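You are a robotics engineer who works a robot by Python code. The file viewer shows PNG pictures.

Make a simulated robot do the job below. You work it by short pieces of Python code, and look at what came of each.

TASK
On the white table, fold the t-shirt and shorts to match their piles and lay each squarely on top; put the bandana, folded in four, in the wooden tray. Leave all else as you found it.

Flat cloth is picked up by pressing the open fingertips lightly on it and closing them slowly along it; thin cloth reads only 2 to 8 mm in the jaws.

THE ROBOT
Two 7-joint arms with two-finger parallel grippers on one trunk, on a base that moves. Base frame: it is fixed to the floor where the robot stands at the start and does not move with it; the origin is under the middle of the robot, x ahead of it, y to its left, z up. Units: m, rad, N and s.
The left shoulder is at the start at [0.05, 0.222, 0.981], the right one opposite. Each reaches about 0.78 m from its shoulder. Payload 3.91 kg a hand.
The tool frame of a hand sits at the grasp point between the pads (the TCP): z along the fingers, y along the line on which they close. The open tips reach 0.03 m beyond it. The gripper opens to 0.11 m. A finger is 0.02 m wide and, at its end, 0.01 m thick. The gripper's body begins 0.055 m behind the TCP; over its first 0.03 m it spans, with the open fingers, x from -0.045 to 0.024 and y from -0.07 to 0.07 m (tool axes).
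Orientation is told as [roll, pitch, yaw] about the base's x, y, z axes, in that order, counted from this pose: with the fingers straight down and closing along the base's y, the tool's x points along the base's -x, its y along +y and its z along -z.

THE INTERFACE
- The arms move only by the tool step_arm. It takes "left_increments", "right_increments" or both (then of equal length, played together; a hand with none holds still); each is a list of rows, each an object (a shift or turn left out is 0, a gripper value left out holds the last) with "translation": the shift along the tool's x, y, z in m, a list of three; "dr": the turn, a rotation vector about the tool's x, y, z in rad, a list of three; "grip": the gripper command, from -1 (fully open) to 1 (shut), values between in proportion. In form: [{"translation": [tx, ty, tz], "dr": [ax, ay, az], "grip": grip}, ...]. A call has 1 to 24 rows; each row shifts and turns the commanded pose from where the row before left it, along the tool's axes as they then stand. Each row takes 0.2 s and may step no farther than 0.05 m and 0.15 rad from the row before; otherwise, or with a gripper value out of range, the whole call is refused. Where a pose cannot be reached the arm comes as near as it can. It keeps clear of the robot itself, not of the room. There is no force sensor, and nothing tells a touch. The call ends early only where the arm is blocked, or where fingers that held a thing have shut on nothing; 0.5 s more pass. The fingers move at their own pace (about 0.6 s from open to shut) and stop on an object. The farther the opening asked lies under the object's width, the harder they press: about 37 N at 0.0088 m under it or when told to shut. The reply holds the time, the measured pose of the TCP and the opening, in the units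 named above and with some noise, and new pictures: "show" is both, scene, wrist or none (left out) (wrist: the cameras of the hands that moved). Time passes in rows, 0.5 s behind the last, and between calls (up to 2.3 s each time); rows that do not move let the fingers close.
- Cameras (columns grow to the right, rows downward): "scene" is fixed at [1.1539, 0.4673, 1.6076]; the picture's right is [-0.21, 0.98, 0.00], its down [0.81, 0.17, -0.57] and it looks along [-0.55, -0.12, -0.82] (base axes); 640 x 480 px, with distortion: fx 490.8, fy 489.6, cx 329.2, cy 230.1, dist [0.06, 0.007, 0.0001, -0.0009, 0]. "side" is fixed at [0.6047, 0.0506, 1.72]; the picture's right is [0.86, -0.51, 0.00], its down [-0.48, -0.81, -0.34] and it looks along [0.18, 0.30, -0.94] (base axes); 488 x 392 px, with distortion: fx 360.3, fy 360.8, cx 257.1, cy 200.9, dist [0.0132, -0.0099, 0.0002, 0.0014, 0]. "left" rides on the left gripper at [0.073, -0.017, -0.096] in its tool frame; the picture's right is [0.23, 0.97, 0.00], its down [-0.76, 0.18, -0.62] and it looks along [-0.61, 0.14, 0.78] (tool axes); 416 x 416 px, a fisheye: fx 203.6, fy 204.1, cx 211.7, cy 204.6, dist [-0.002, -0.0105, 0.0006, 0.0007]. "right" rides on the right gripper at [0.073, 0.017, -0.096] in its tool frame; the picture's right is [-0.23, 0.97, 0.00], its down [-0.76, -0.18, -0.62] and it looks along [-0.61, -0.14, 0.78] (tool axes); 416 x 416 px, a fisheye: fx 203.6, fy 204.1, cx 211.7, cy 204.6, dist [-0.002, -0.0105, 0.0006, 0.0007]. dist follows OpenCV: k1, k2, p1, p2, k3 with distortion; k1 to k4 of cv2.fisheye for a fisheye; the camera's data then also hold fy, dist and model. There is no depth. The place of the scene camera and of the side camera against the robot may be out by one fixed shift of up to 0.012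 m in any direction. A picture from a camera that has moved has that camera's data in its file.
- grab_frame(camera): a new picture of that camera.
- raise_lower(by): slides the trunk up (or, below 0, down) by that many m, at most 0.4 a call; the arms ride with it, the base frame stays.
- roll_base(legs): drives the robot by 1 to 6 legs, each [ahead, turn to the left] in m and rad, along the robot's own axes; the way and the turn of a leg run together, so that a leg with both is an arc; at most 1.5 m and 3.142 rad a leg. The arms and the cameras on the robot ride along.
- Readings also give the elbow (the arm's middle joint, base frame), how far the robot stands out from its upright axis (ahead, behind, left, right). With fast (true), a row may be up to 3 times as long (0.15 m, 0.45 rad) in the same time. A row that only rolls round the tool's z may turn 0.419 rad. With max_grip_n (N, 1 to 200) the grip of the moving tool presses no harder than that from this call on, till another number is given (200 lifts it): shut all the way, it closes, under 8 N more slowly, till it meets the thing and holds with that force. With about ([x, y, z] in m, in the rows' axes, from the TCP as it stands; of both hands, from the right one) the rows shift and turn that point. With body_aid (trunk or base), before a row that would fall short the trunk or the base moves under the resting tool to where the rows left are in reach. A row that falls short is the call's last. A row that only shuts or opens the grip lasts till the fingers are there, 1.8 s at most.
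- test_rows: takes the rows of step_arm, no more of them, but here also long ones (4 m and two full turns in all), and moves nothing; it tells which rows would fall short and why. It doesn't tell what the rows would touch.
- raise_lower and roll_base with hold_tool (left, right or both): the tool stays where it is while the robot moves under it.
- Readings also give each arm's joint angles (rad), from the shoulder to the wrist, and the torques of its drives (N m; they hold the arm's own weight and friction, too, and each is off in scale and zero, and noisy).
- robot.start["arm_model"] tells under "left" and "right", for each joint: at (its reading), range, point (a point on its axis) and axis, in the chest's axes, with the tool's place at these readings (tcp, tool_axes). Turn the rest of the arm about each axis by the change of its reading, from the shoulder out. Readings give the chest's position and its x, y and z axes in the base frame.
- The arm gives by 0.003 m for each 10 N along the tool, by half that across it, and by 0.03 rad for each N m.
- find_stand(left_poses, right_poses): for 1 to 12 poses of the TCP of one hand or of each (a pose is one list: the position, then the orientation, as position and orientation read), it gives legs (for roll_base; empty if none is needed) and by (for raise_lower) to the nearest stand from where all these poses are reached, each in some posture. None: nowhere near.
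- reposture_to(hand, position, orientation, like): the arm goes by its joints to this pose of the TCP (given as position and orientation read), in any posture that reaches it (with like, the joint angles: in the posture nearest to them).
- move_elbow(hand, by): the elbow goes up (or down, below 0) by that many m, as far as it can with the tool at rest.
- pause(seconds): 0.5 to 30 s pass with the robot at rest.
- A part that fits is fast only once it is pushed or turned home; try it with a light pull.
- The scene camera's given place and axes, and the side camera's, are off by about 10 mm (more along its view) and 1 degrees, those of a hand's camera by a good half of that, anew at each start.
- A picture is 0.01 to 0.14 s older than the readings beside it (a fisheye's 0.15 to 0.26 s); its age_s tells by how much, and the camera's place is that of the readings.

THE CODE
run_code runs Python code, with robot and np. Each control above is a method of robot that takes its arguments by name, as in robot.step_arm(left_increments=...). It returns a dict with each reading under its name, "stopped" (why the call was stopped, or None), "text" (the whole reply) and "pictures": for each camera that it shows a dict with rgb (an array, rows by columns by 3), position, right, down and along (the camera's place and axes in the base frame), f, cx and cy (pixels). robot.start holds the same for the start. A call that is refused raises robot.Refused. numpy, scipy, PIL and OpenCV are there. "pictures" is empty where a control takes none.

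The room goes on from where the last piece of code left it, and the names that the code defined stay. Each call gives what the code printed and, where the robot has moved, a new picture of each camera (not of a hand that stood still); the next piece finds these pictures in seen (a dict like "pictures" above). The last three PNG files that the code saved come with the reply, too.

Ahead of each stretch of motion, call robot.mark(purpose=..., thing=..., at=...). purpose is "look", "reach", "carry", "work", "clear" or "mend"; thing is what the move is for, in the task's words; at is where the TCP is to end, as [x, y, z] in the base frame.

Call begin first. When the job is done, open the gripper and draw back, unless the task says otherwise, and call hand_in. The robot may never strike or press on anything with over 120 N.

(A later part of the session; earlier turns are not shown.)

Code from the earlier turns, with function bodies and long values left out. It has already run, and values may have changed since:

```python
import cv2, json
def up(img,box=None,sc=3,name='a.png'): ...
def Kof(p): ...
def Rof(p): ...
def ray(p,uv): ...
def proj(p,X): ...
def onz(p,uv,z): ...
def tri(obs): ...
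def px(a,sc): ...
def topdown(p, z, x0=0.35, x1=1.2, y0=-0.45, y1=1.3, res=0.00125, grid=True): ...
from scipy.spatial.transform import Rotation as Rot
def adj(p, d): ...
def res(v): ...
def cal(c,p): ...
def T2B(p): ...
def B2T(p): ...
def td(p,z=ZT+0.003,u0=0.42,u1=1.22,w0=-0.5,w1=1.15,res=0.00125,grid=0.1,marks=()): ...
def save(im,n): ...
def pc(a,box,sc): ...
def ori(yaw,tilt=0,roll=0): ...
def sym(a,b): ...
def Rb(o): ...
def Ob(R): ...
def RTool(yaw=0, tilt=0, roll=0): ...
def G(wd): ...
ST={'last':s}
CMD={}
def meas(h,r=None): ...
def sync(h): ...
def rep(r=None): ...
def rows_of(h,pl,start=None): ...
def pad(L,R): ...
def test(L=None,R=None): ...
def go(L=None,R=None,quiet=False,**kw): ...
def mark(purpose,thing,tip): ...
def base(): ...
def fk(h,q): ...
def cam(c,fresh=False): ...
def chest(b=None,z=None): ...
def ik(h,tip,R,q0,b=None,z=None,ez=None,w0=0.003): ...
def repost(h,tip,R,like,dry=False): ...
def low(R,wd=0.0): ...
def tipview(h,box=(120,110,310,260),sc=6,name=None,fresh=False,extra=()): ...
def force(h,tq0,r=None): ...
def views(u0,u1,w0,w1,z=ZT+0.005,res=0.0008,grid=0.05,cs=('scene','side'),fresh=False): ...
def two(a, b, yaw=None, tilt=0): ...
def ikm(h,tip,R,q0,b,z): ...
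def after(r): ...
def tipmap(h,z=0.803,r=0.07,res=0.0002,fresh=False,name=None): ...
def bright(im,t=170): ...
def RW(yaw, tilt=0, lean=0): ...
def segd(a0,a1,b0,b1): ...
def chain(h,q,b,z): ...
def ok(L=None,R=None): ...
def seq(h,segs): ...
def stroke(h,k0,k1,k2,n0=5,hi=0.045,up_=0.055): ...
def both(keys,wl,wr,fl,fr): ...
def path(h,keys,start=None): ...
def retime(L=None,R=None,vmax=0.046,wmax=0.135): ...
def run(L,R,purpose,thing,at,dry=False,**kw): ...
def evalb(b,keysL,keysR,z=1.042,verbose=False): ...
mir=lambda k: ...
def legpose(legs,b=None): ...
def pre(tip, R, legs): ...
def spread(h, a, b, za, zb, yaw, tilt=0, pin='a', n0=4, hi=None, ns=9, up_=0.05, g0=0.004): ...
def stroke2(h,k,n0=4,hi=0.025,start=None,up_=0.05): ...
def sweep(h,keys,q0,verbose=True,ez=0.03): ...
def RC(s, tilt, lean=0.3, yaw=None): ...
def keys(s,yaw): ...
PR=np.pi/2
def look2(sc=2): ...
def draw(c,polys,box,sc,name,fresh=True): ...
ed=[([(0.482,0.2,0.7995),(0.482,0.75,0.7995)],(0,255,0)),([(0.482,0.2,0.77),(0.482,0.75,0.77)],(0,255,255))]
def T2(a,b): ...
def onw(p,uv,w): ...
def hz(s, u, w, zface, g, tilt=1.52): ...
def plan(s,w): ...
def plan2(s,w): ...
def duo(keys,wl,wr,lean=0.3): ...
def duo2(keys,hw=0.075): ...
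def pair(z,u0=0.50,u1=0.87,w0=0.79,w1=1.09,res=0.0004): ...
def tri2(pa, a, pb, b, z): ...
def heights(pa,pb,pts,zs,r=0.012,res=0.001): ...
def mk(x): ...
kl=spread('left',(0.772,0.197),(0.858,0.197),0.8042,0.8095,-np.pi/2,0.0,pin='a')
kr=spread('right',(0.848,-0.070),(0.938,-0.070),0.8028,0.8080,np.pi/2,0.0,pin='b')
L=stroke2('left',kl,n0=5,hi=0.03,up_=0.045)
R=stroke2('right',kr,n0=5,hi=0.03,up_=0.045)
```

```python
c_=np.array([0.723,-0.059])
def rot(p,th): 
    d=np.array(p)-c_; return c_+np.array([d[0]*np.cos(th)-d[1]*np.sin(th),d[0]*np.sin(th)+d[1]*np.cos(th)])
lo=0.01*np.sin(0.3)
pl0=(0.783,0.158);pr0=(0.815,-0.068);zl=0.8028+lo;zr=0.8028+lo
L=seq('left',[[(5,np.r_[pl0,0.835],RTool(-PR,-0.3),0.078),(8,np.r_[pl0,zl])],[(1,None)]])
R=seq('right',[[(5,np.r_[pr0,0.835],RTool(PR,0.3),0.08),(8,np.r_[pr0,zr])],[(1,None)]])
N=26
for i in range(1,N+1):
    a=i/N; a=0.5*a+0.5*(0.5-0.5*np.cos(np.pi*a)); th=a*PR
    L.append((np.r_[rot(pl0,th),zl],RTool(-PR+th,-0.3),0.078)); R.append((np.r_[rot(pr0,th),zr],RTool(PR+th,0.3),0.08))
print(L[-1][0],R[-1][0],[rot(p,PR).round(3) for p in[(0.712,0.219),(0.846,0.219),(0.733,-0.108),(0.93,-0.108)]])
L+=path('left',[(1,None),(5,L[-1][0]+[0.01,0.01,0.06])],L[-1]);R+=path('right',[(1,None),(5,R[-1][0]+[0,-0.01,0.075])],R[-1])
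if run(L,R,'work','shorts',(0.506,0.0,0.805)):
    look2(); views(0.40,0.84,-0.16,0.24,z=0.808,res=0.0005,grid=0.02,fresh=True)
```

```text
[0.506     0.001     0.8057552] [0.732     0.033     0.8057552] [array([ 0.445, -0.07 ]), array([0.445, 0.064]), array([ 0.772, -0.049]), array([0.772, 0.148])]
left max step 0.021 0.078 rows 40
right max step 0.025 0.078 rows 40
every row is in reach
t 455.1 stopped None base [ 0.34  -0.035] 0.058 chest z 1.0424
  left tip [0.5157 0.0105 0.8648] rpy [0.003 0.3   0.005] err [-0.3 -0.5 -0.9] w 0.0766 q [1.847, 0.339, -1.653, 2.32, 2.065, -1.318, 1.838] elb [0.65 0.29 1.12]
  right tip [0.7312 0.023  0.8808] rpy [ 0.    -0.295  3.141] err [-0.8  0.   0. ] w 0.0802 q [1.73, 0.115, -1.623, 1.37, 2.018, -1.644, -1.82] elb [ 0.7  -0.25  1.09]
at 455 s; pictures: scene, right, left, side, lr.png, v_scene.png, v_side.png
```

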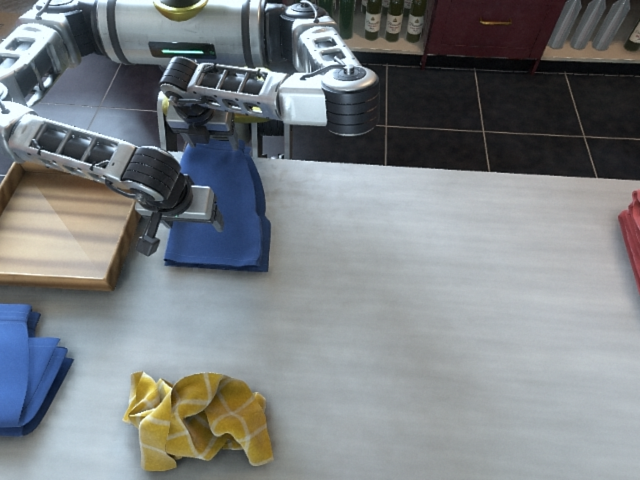

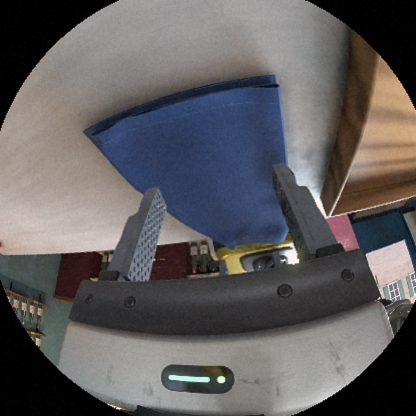

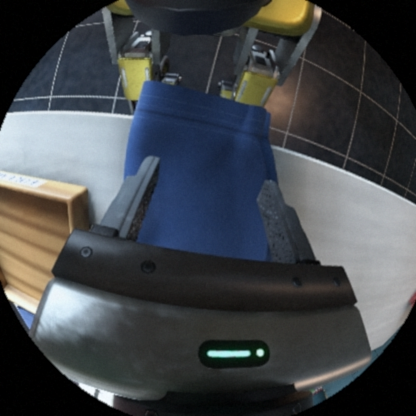

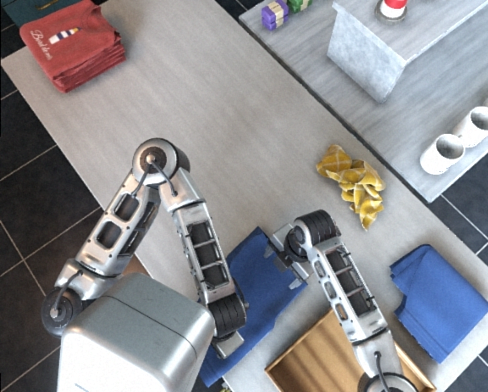

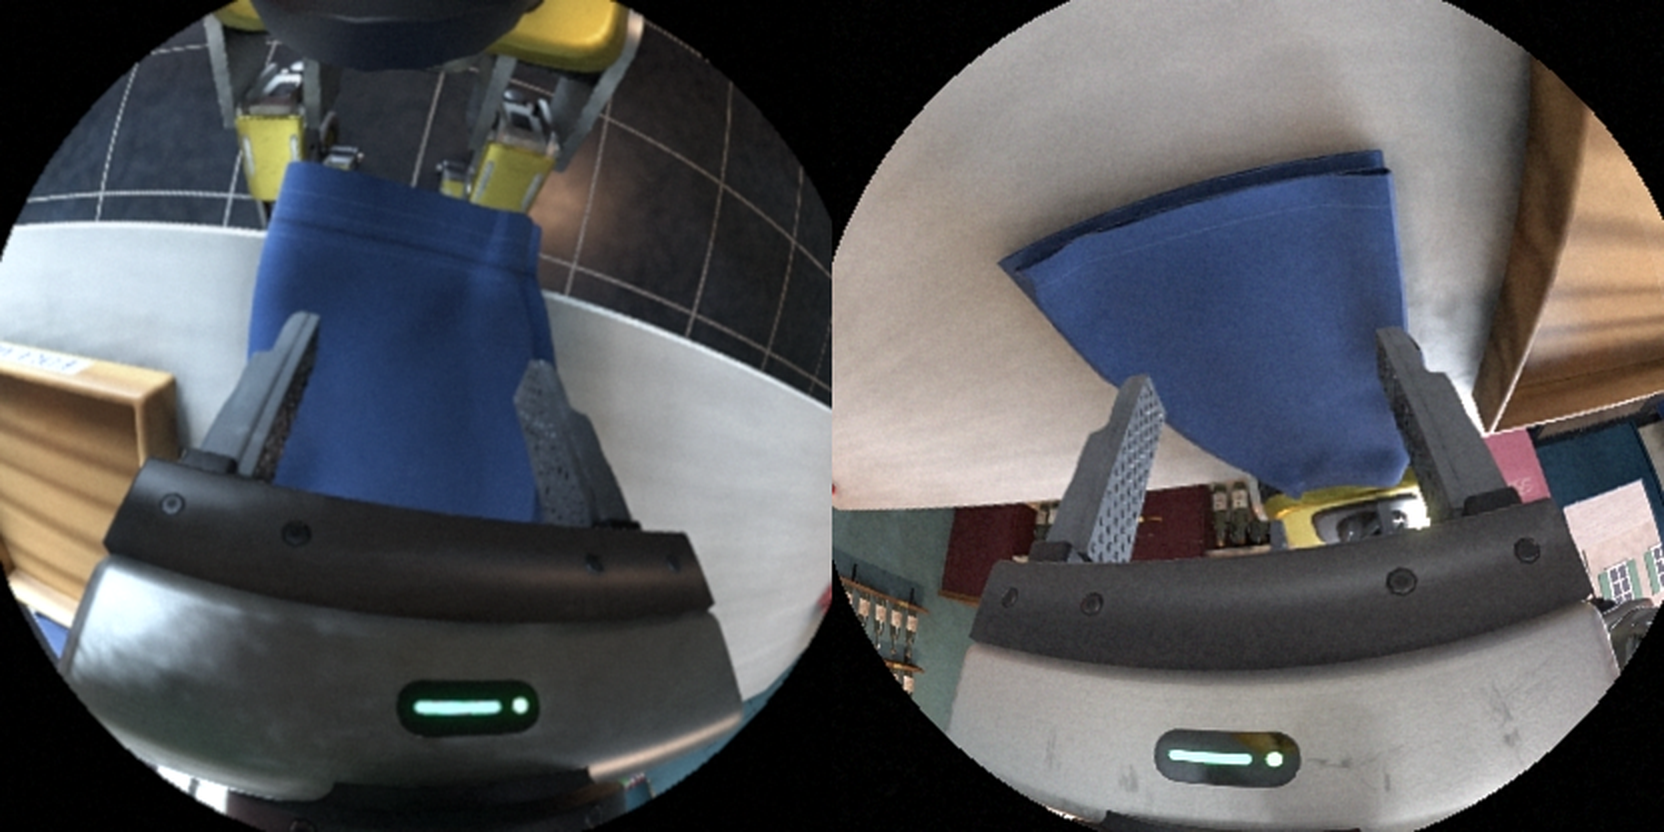

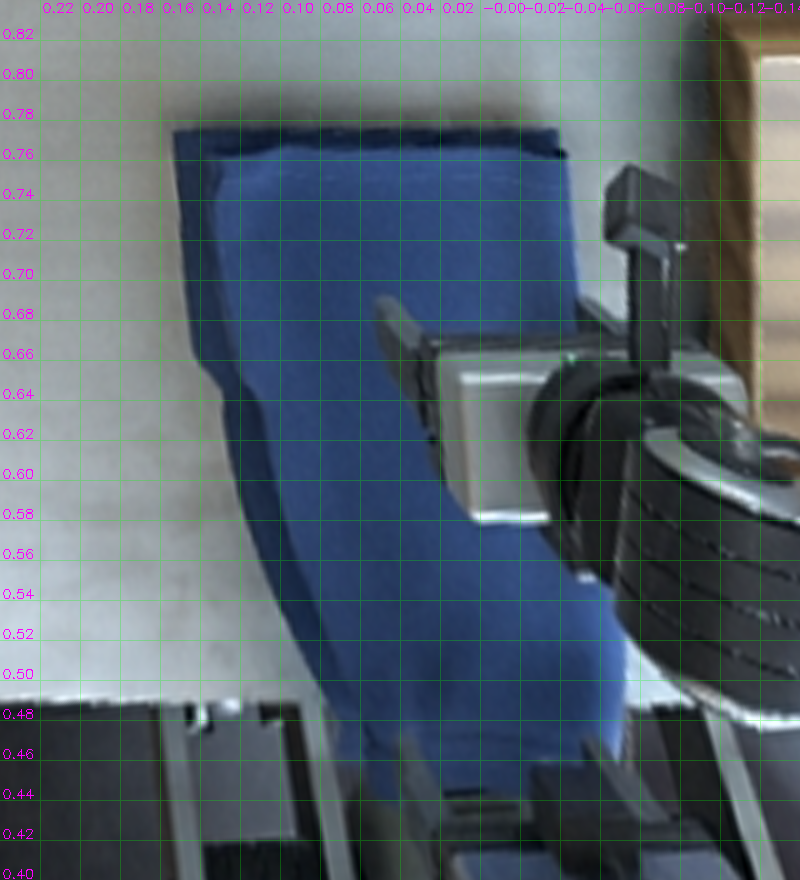

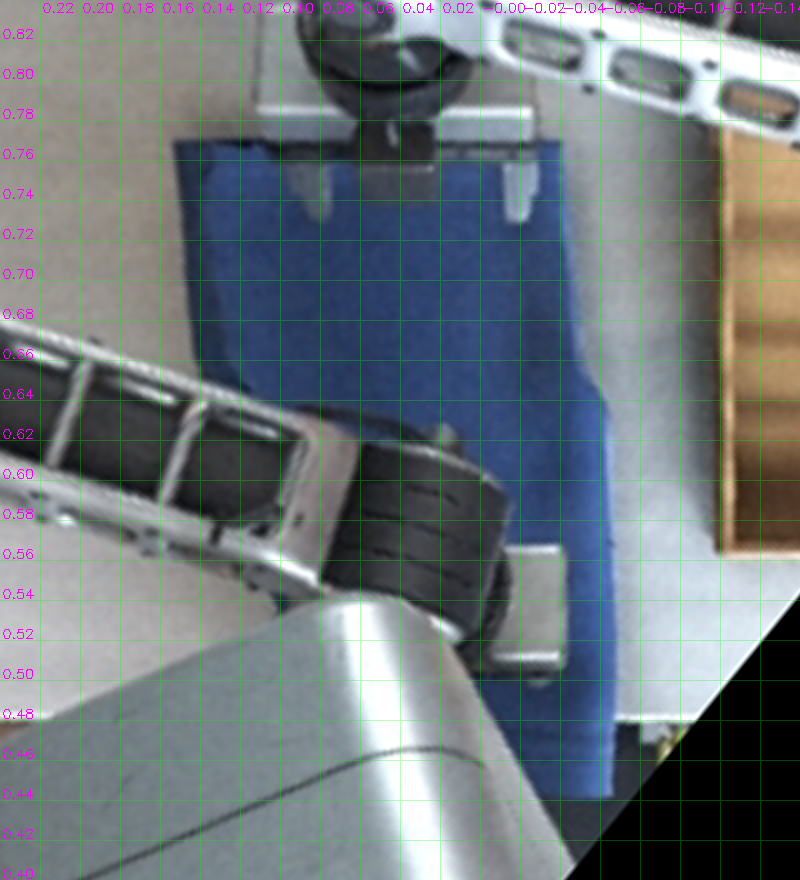

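```python
mark('reach','shorts',(0.475,0.045,0.805))
r=robot.roll_base(legs=[[-0.305,-0.058]]); print(r['stopped']); after(r)
L=path('left',[(9,(0.335,0.075,0.875),RC(1,0.55),0.06),(18,)+hz(1,0.424,0.058,0.775,0.06,1.5)])
R=path('right',[(9,(0.415,-0.075,0.88),RC(-1,0.55,0.3,PR),0.06),(18,)+hz(-1,0.424,-0.062,0.775,0.06,1.5)])
if run(L,R,'reach','shorts',(0.475,0.045,0.805)):
    pl_=draw('left',ed[:1]+[([(0.482,-0.3,0.7995),(0.482,0.2,0.7995)],(0,255,0))],(60,30,340,290),3.6,'l.png'); pr_=draw('right',[([(0.482,-0.3,0.7995),(0.482,0.3,0.7995)],(0,255,0))],(80,30,360,290),3.6,'r.png')
    views(0.38,0.6,-0.14,0.16,z=0.806,res=0.0004,grid=0.02,fresh=True,cs=('scene',))
```

```text
None
t 457.5 stopped None base [ 0.043 -0.038] -0.002 chest z 1.0424
  left tip [ 0.2143 -0.0097  0.8644] rpy [ 0.003  0.3   -0.057] err [0. 0. 0.] w 0.0766 q [1.845, 0.337, -1.653, 2.318, 2.063, -1.318, 1.838] elb [0.37 0.26 1.12]
  right tip [ 0.4307 -0.0095  0.8804] rpy [ 0.    -0.295  3.08 ] err [0. 0. 0.] w 0.0802 q [1.73, 0.113, -1.623, 1.367, 2.018, -1.644, -1.822] elb [ 0.38 -0.28  1.09]
left max step 0.016 0.13 rows 23
right max step 0.014 0.113 rows 23
left hand would fall short: row 7, 8, 9, 10, 11, 12, 13, 14, 16, 18, 23 (row 7: joint 4 at its end (1 is at the shoulder); short by 0.01 m and 0.122 rad; another posture of the arm reaches the last pose; with body_aid the robot looks for a place from which the rows are in reach)
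right hand would fall short: row 17, 18 (row 17: joint 4 at its end (1 is at the shoulder); short by 0.005 m and 0.052 rad; another posture of the arm reaches the last pose; with body_aid the robot looks for a place from which the rows are in reach)
NOT RUN
at 458 s; pictures: scene, right, left, side
```

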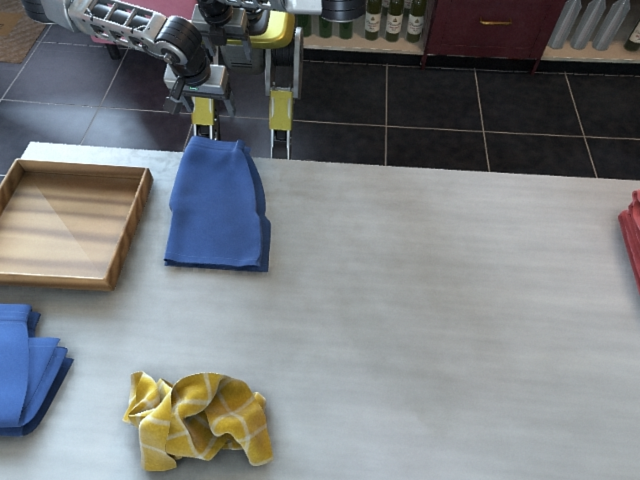

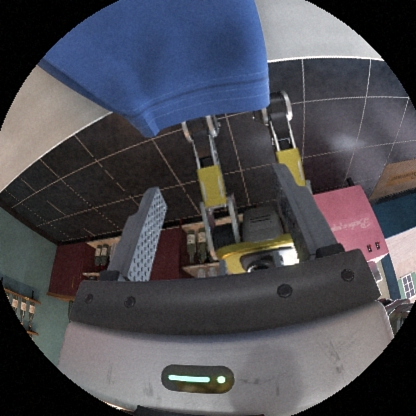

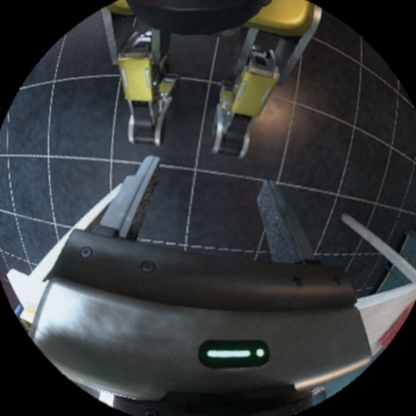

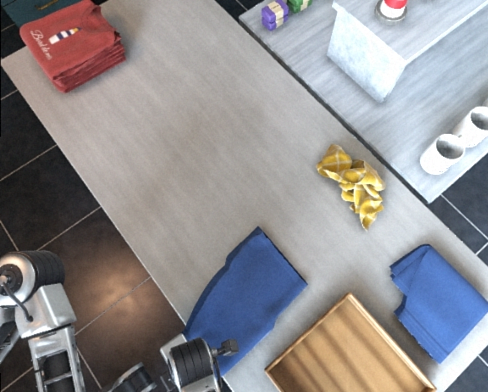

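```python
r=robot.raise_lower(by=0.11); after(r)
L=path('left',[(7,(0.33,0.035,0.865),RTool(-0.9,0.05,-0.1),0.06),(12,(0.388,0.05,0.81),RC(1,0.6,0.22)),(21,)+hz(1,0.424,0.058,0.775,0.06,1.5)])
R=path('right',[(7,(0.415,-0.075,0.89),RTool(2.1,0.3,0.1),0.06),(12,(0.395,-0.07,0.825),RC(-1,0.6,0.3,PR)),(21,)+hz(-1,0.424,-0.062,0.775,0.06,1.5)])
if run(L,R,'reach','shorts',(0.475,0.045,0.805)):
    e2_=[([(0.482,-0.3,0.7995),(0.482,0.3,0.7995)],(0,255,0))]
    pl_=draw('left',e2_,(60,30,340,290),3.6,'l.png'); pr_=draw('right',e2_,(80,30,360,290),3.6,'r.png')
    views(0.38,0.6,-0.14,0.16,z=0.806,res=0.0004,grid=0.02,fresh=True,cs=('scene',))
```

```text
t 459.4 stopped None base [ 0.043 -0.038] -0.002 chest z 1.1537
  left tip [ 0.2139 -0.0096  0.9737] rpy [ 0.003  0.3   -0.057] err [0. 0. 0.] w 0.0766 q [1.84, 0.335, -1.656, 2.32, 2.056, -1.316, 1.838] elb [0.37 0.26 1.23]
  right tip [ 0.4301 -0.0093  0.9892] rpy [ 0.    -0.295  3.081] err [0. 0. 0.] w 0.0802 q [1.721, 0.112, -1.621, 1.368, 2.011, -1.644, -1.82] elb [ 0.38 -0.28  1.2 ]
left max step 0.024 0.13 rows 24
right max step 0.019 0.13 rows 24
every row is in reach
t 465.3 stopped None base [ 0.043 -0.038] -0.002 chest z 1.1533
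  left tip [0.4277 0.0577 0.8062] rpy [ 1.504 -0.021 -1.87 ] err [ 1.5 -0.3  1.3] w 0.0606 q [0.846, 0.693, -2.162, 1.957, -1.084, -1.473, 0.565] elb [0.26 0.36 0.99]
  right tip [ 0.427  -0.062   0.8062] rpy [-1.501 -0.023  1.87 ] err [ 0.9 -0.   1.3] w 0.0612 q [0.852, 0.405, -2.15, 1.862, -0.92, -1.581, 0.468] elb [ 0.29 -0.37  0.96]
at 465 s; pictures: scene, right, left, side, l.png, r.png, v_scene.png
```

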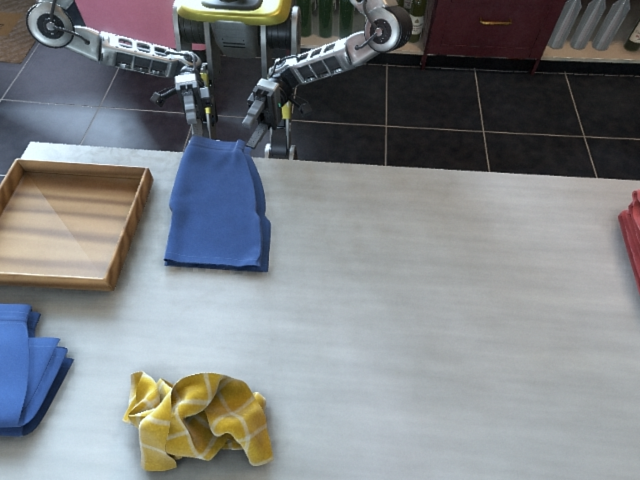

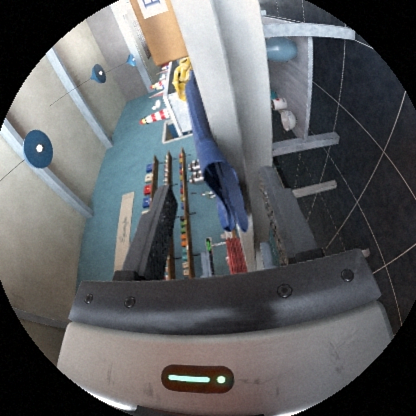

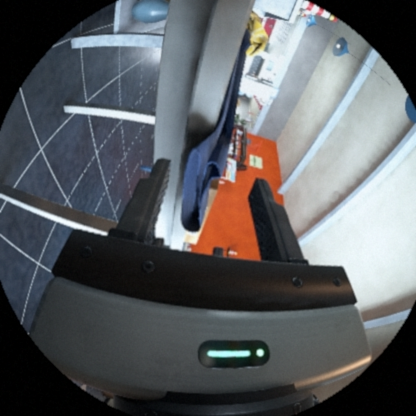

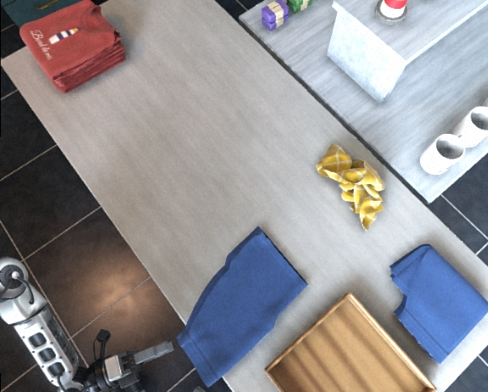

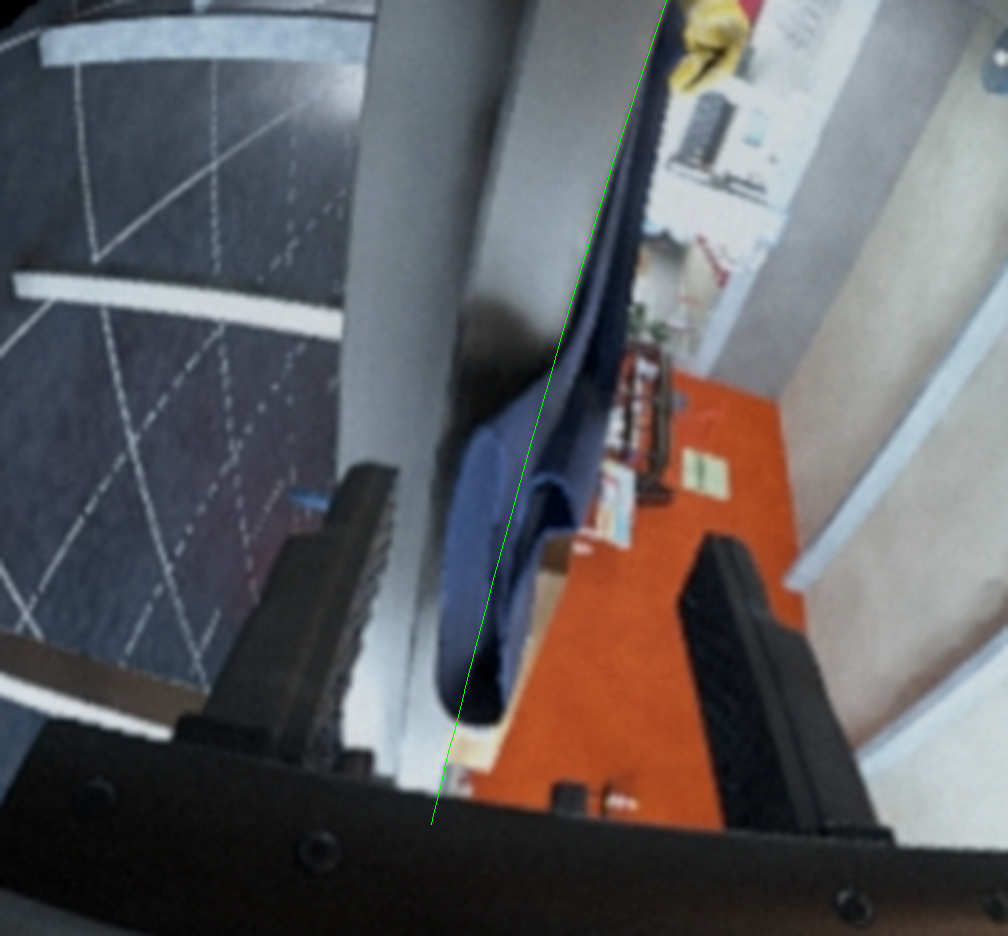

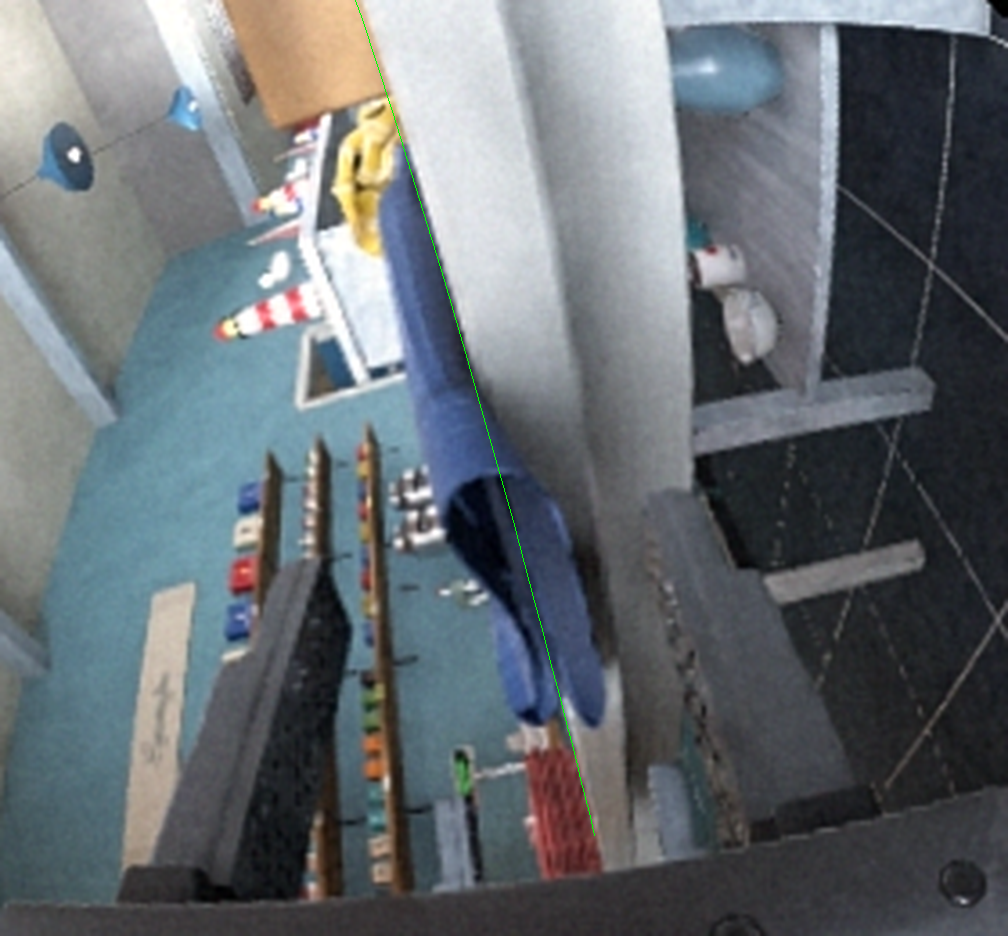

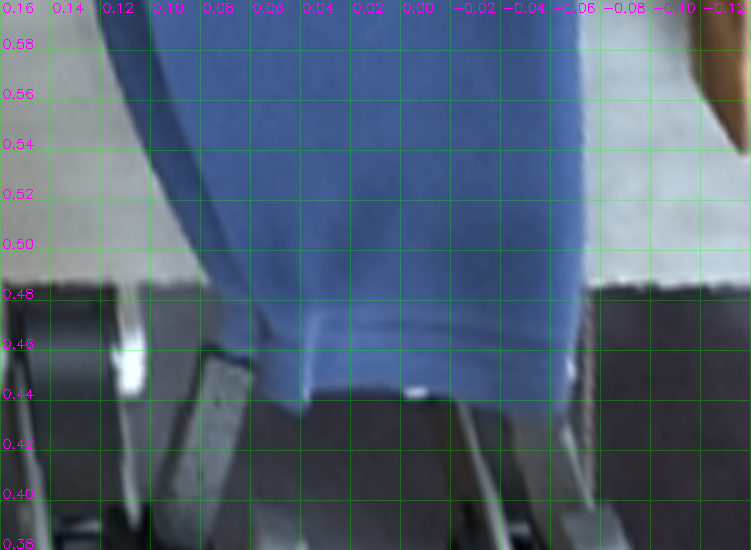

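```python
def plan3(s,w):
    h='left' if s>0 else 'right'
    return seq(h,[[(6,)+hz(s,0.472,w,0.775,0.06,1.5)],[(7,)+hz(s,0.474,w,0.8025,0.0,1.5),(9,None)]])
L=plan3(1,0.039);R=plan3(-1,-0.047)
if run(L,R,'reach','shorts',(0.474,0.039,0.803)):
    pl_=draw('left',[],(60,30,340,290),3,'l.png'); pr_=draw('right',[],(80,30,360,290),3,'r.png')
    views(0.38,0.8,-0.14,0.18,z=0.806,res=0.0005,grid=0.02,fresh=True,cs=('side',))
```

```text
left max step 0.009 0.0 rows 15
right max step 0.008 0.0 rows 15
every row is in reach
t 474.5 stopped None base [ 0.043 -0.038] -0.002 chest z 1.1527
  left tip [0.4759 0.0392 0.8046] rpy [ 1.504 -0.021 -1.87 ] err [1.9 0.2 2.1] w 0.0053 q [0.904, 0.621, -2.103, 1.85, -0.983, -1.382, 0.592] elb [0.28 0.34 0.99]
  right tip [ 0.4753 -0.0474  0.8046] rpy [-1.501 -0.024  1.869] err [ 1.3 -0.4  2.1] w 0.0052 q [0.892, 0.37, -2.075, 1.747, -0.85, -1.457, 0.501] elb [ 0.3  -0.36  0.97]
at 475 s; pictures: scene, right, left, side, l.png, r.png, v_side.png
```

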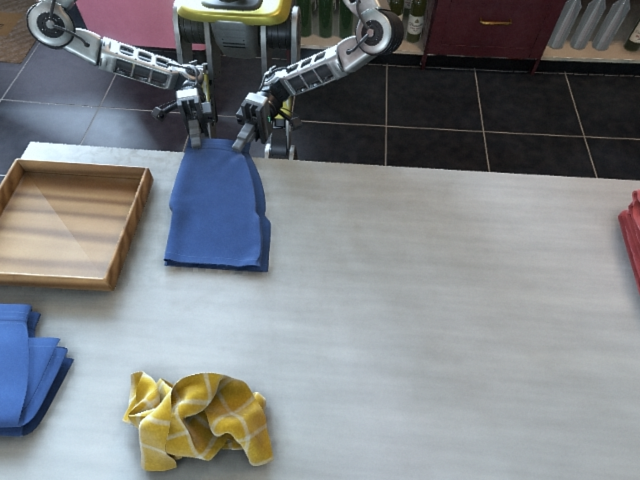

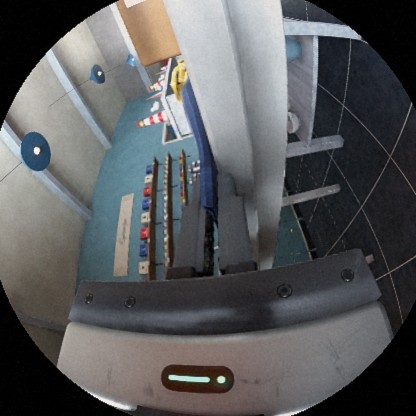

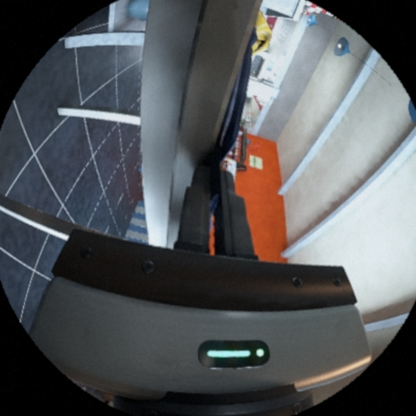

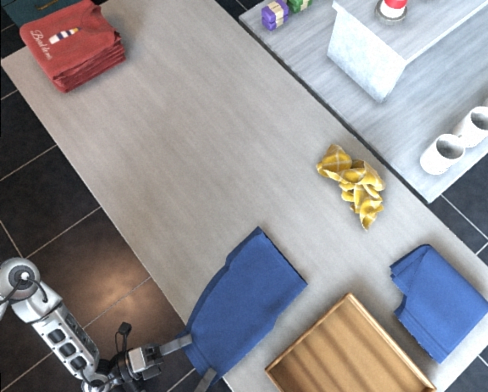

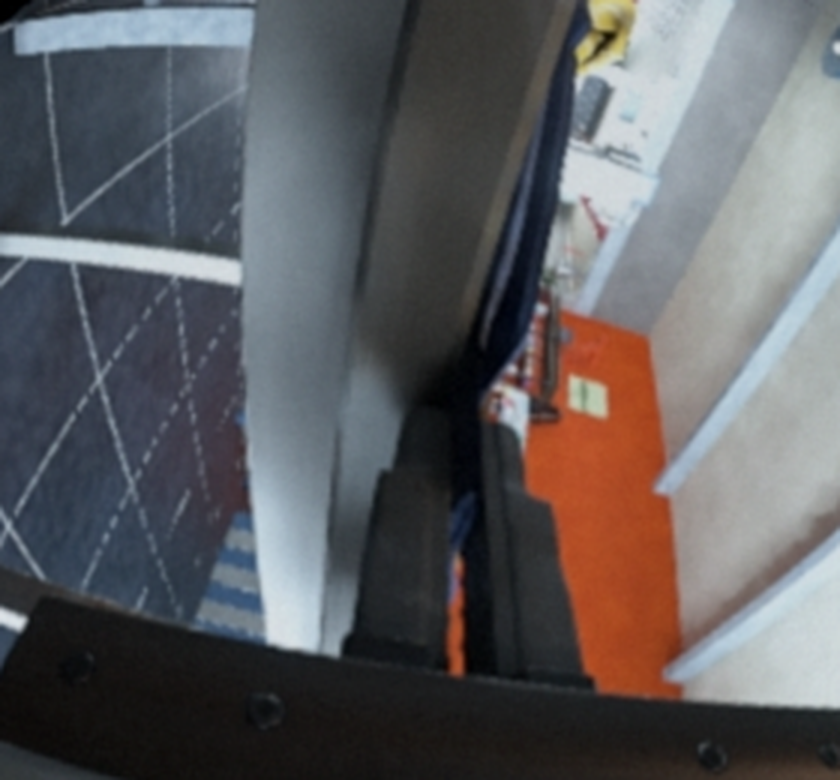

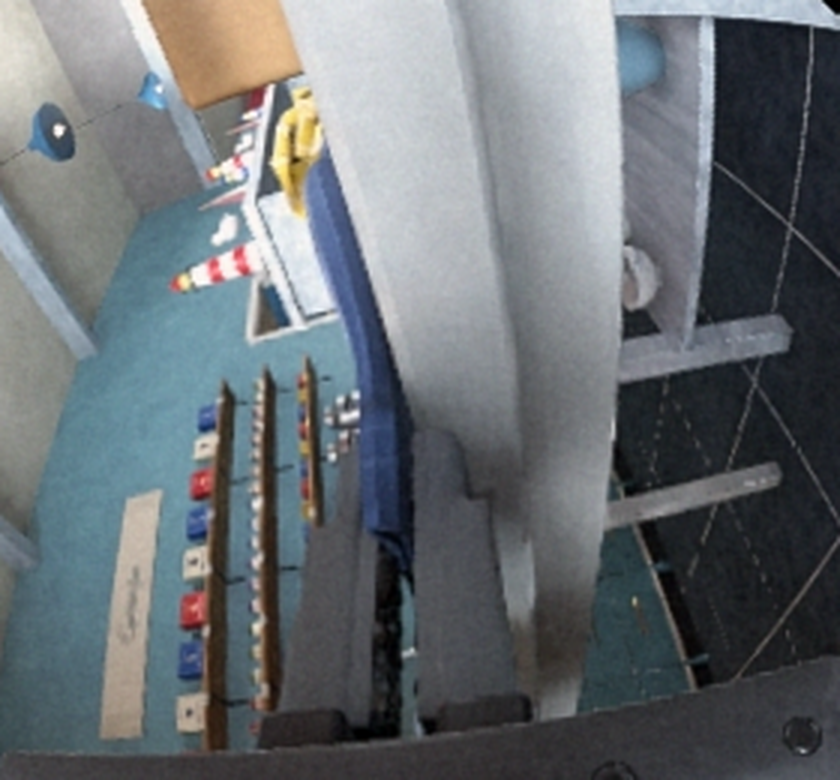

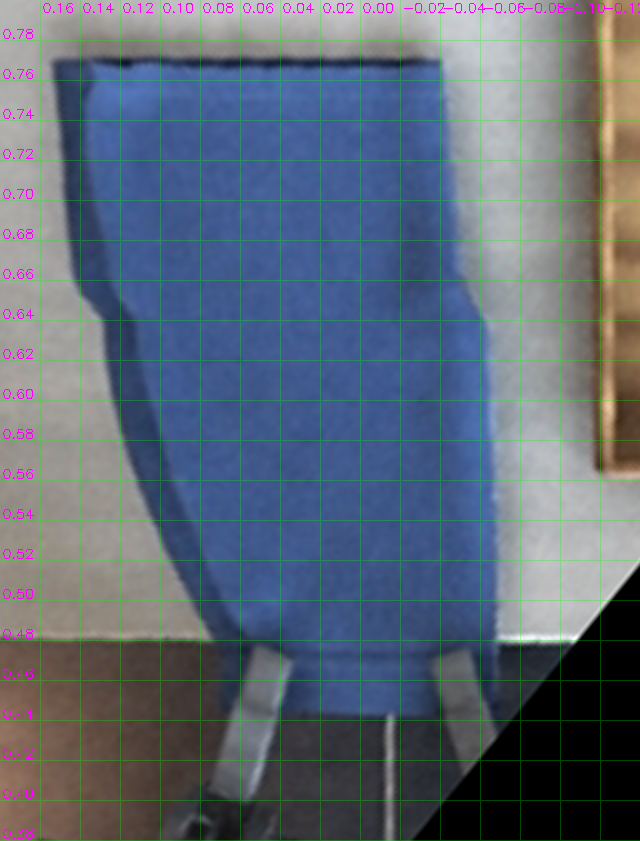

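```python
def kk(u,z,t,ll=0.3,lr=0.3): return ((u,-0.253,z),RC(1,t,ll)),((u,-0.339,z),RC(-1,t,lr,PR))
K=[kk(0.90,1.17,0.45),kk(0.925,1.125,0.4),kk(0.99,1.07,0.55,0.4),kk(1.04,1.01,0.8,0.45),kk(0.97,0.93,0.8,0.4),kk(0.91,0.85,0.75,0.35)]
for b in [(0.345,-0.05,-0.1),(0.345,-0.06,-0.2),(0.345,-0.07,-0.25),(0.35,-0.10,-0.12),(0.35,-0.12,-0.05)]:
    ST_=ST['last']; sv=(ST_['left_joint angles'],ST_['right_joint angles'])
    ST_['left_joint angles']=[1.8,0.0,-1.6,1.2,1.6,-1.3,-0.5]; ST_['right_joint angles']=[1.8,0.4,-1.6,1.2,1.6,-1.3,-0.9]
    print(b,np.array(evalb(b,[k[0] for k in K],[k[1] for k in K],z=1.153)).tolist())
    ST_['left_joint angles'],ST_['right_joint angles']=sv
    d=Rot.from_euler('z',-b[2]).as_matrix()@np.array([0.53-b[0],-0.365-b[1],0]); print('  table leg in base frame',d.round(3))
```

```text
(0.345, -0.05, -0.1) [[0.0, 0.0, 0.104], [0.0, 0.0, 0.104], [0.0, 0.0, 0.107], [0.0, 0.0, 0.108], [0.0, 0.0, 0.107], [0.0, 0.0, 0.105]]
  table leg in base frame [ 0.216 -0.295  0.   ]
(0.345, -0.06, -0.2) [[0.0, 0.0, 0.104], [0.0, 0.0, 0.104], [0.0, 0.0, 0.107], [0.0, 0.0, 0.108], [0.0, 0.0, 0.107], [0.0, 0.0, 0.105]]
  table leg in base frame [ 0.242 -0.262  0.   ]
(0.345, -0.07, -0.25) [[0.0, 0.0, 0.104], [0.0, 0.0, 0.104], [0.0, 0.0, 0.107], [0.0, 0.0, 0.108], [0.0, 0.0, 0.107], [0.0, 0.0, 0.105]]
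  table leg in base frame [ 0.252 -0.24   0.   ]
(0.35, -0.1, -0.12) [[0.0, 0.0, 0.104], [0.0, 0.0, 0.104], [0.0, 0.0, 0.107], [0.0, 0.0, 0.108], [0.0, 0.0, 0.107], [0.0, 0.0, 0.105]]
  table leg in base frame [ 0.21  -0.242  0.   ]
(0.35, -0.12, -0.05) [[0.0, 0.0, 0.104], [0.0, 0.0, 0.104], [0.0, 0.0, 0.107], [0.0, 0.0, 0.108], [0.0, 0.0, 0.107], [0.0, 0.0, 0.105]]
  table leg in base frame [ 0.192 -0.236  0.   ]
at 475 s; pictures: none, as the robot has not moved
```

```python
L,R=duo([(4,0.485,0.865,1.3),(10,0.545,0.99,0.9),(16,0.585,1.11,0.55),(21,0.555,1.19,0.42)],0.039,-0.047)
if run(L,R,'carry','shorts',(0.91,-0.339,0.85)):
    r=robot.roll_base(legs=[[0.303,-0.168]]); print(r['stopped']); after(r)
    look2(); up(cam('scene',True)['rgb'],(0,60,300,440),3,'s.png')
```

```text
left max step 0.027 0.067 rows 21
right max step 0.027 0.067 rows 21
every row is in reach
t 479.2 stopped None base [ 0.043 -0.038] -0.002 chest z 1.1532
  left tip [0.5565 0.0389 1.1917] rpy [ 0.438 -0.274 -1.699] err [ 1.5 -0.1  1.7] w 0.0053 q [2.079, 0.585, -1.518, 1.527, 1.815, -1.429, -0.627] elb [0.32 0.33 1.28]
  right tip [ 0.5566 -0.0481  1.1917] rpy [-0.435 -0.272  1.697] err [ 1.6 -1.1  1.7] w 0.005 q [1.897, 0.326, -1.244, 1.412, 1.581, -1.587, -0.501] elb [ 0.36 -0.34  1.25]
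None
t 481.6 stopped None base [ 0.347 -0.068] -0.159 chest z 1.1532
  left tip [ 0.8718 -0.0693  1.1911] rpy [ 0.438 -0.276 -1.856] err [0. 0. 0.] w 0.0053 q [2.077, 0.585, -1.518, 1.527, 1.813, -1.428, -0.625] elb [0.68 0.25 1.28]
  right tip [ 0.8577 -0.1554  1.1912] rpy [-0.435 -0.271  1.539] err [0. 0. 0.] w 0.005 q [1.895, 0.326, -1.246, 1.412, 1.581, -1.585, -0.503] elb [ 0.62 -0.42  1.25]
at 483 s; pictures: scene, right, left, side, lr.png, s.png
```

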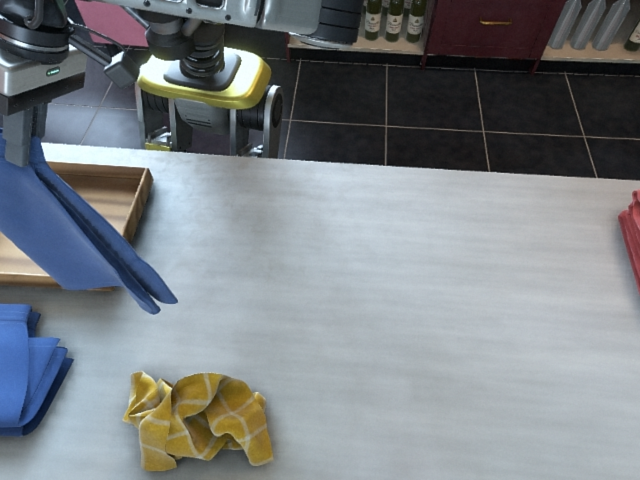

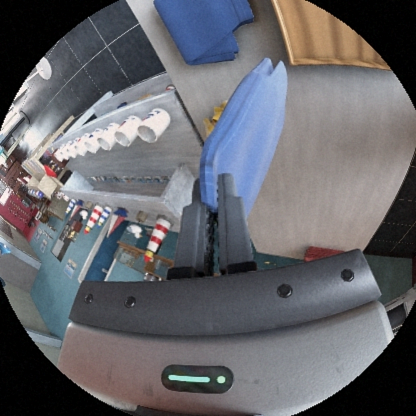

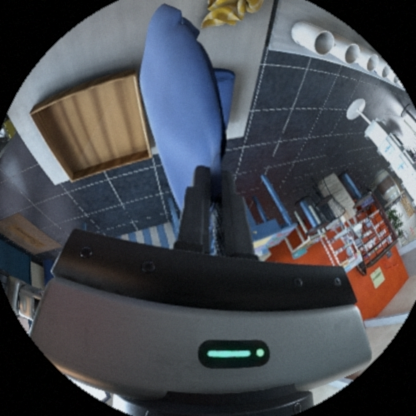

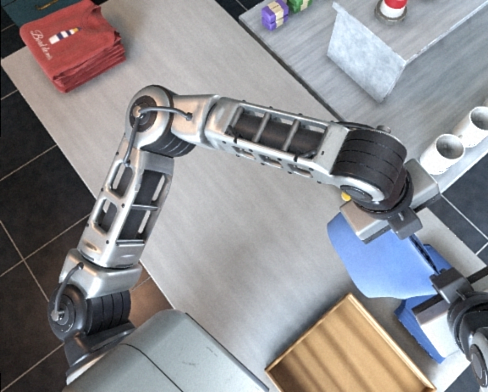

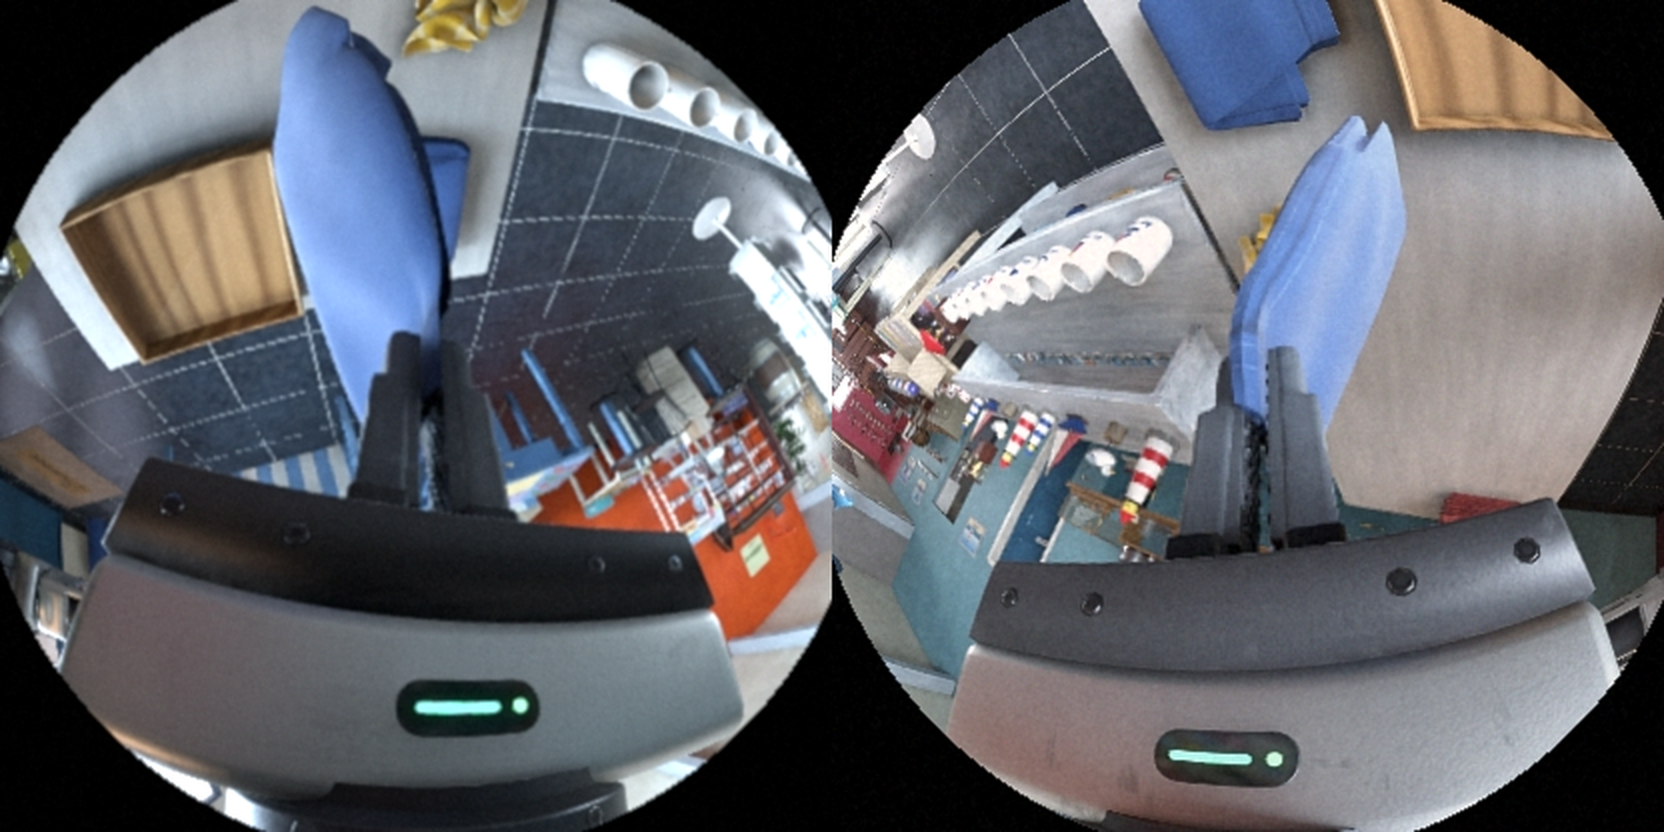

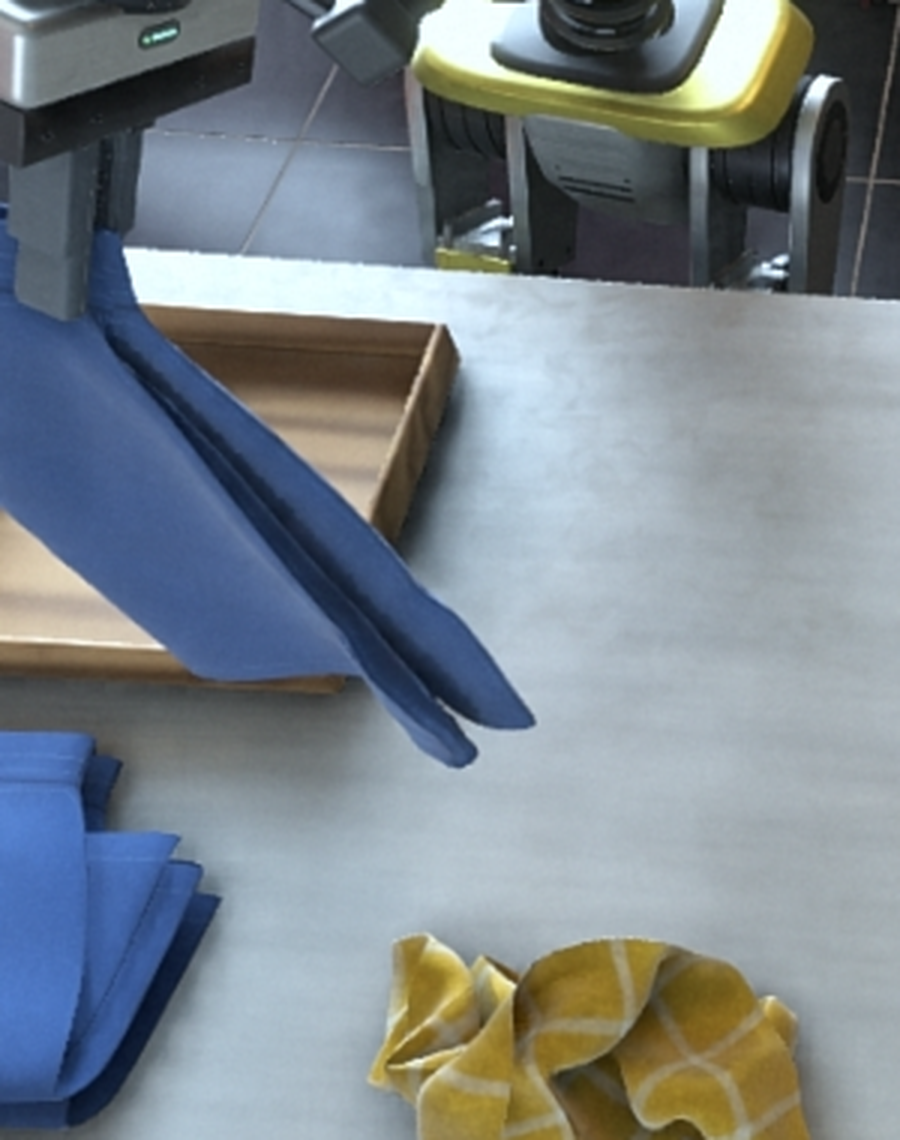

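```python
import inspect
print(meas('left') if True else None)
print(CMD)
```

```text
(array([ 0.87175697, -0.06928027,  1.19106017]), array([[ 0.27042759,  0.90158102,  0.33766935],
       [ 0.92336755, -0.143613  , -0.35604447],
       [-0.27250923,  0.40807717, -0.87132758]]))
{'left': (array([ 0.87175697, -0.06928027,  1.19106017]), array([[ 0.27042759,  0.90158102,  0.33766935],
       [ 0.92336755, -0.143613  , -0.35604447],
       [-0.27250923,  0.40807717, -0.87132758]]), np.float64(0.0)), 'right': (array([ 0.8576506 , -0.1553664 ,  1.19118682]), array([[-0.03034181, -0.90286777,  0.42884633],
       [-0.96302582,  0.14131189,  0.22937355],
       [-0.26769507, -0.40603047, -0.87377263]]), np.float64(0.0))}
at 483 s; pictures: none, as the robot has not moved
```

```python
a=cam('scene',True); b=cam('side',True)
save(np.hstack([cv2.resize(a['rgb'],None,fx=1.5,fy=1.5,interpolation=cv2.INTER_CUBIC)]),'sc.png')
save(cv2.resize(b['rgb'],None,fx=2,fy=2,interpolation=cv2.INTER_CUBIC),'sd.png')
l=cam('left',True); r=cam('right',True)
save(cv2.resize(np.hstack([bright(l['rgb']),bright(r['rgb'])]),None,fx=1.7,fy=1.7,interpolation=cv2.INTER_CUBIC),'hands.png')
rep()
```

```text
t 481.6 stopped None base [ 0.347 -0.068] -0.159 chest z 1.1532
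  left tip [ 0.8718 -0.0693  1.1911] rpy [ 0.438 -0.276 -1.856] err [0. 0. 0.] w 0.0053 q [2.077, 0.585, -1.518, 1.527, 1.813, -1.428, -0.625] elb [0.68 0.25 1.28]
  right tip [ 0.8577 -0.1554  1.1912] rpy [-0.435 -0.271  1.539] err [0. 0. 0.] w 0.005 q [1.895, 0.326, -1.246, 1.412, 1.581, -1.585, -0.503] elb [ 0.62 -0.42  1.25]
at 486 s; pictures: sc.png, sd.png, hands.png
```

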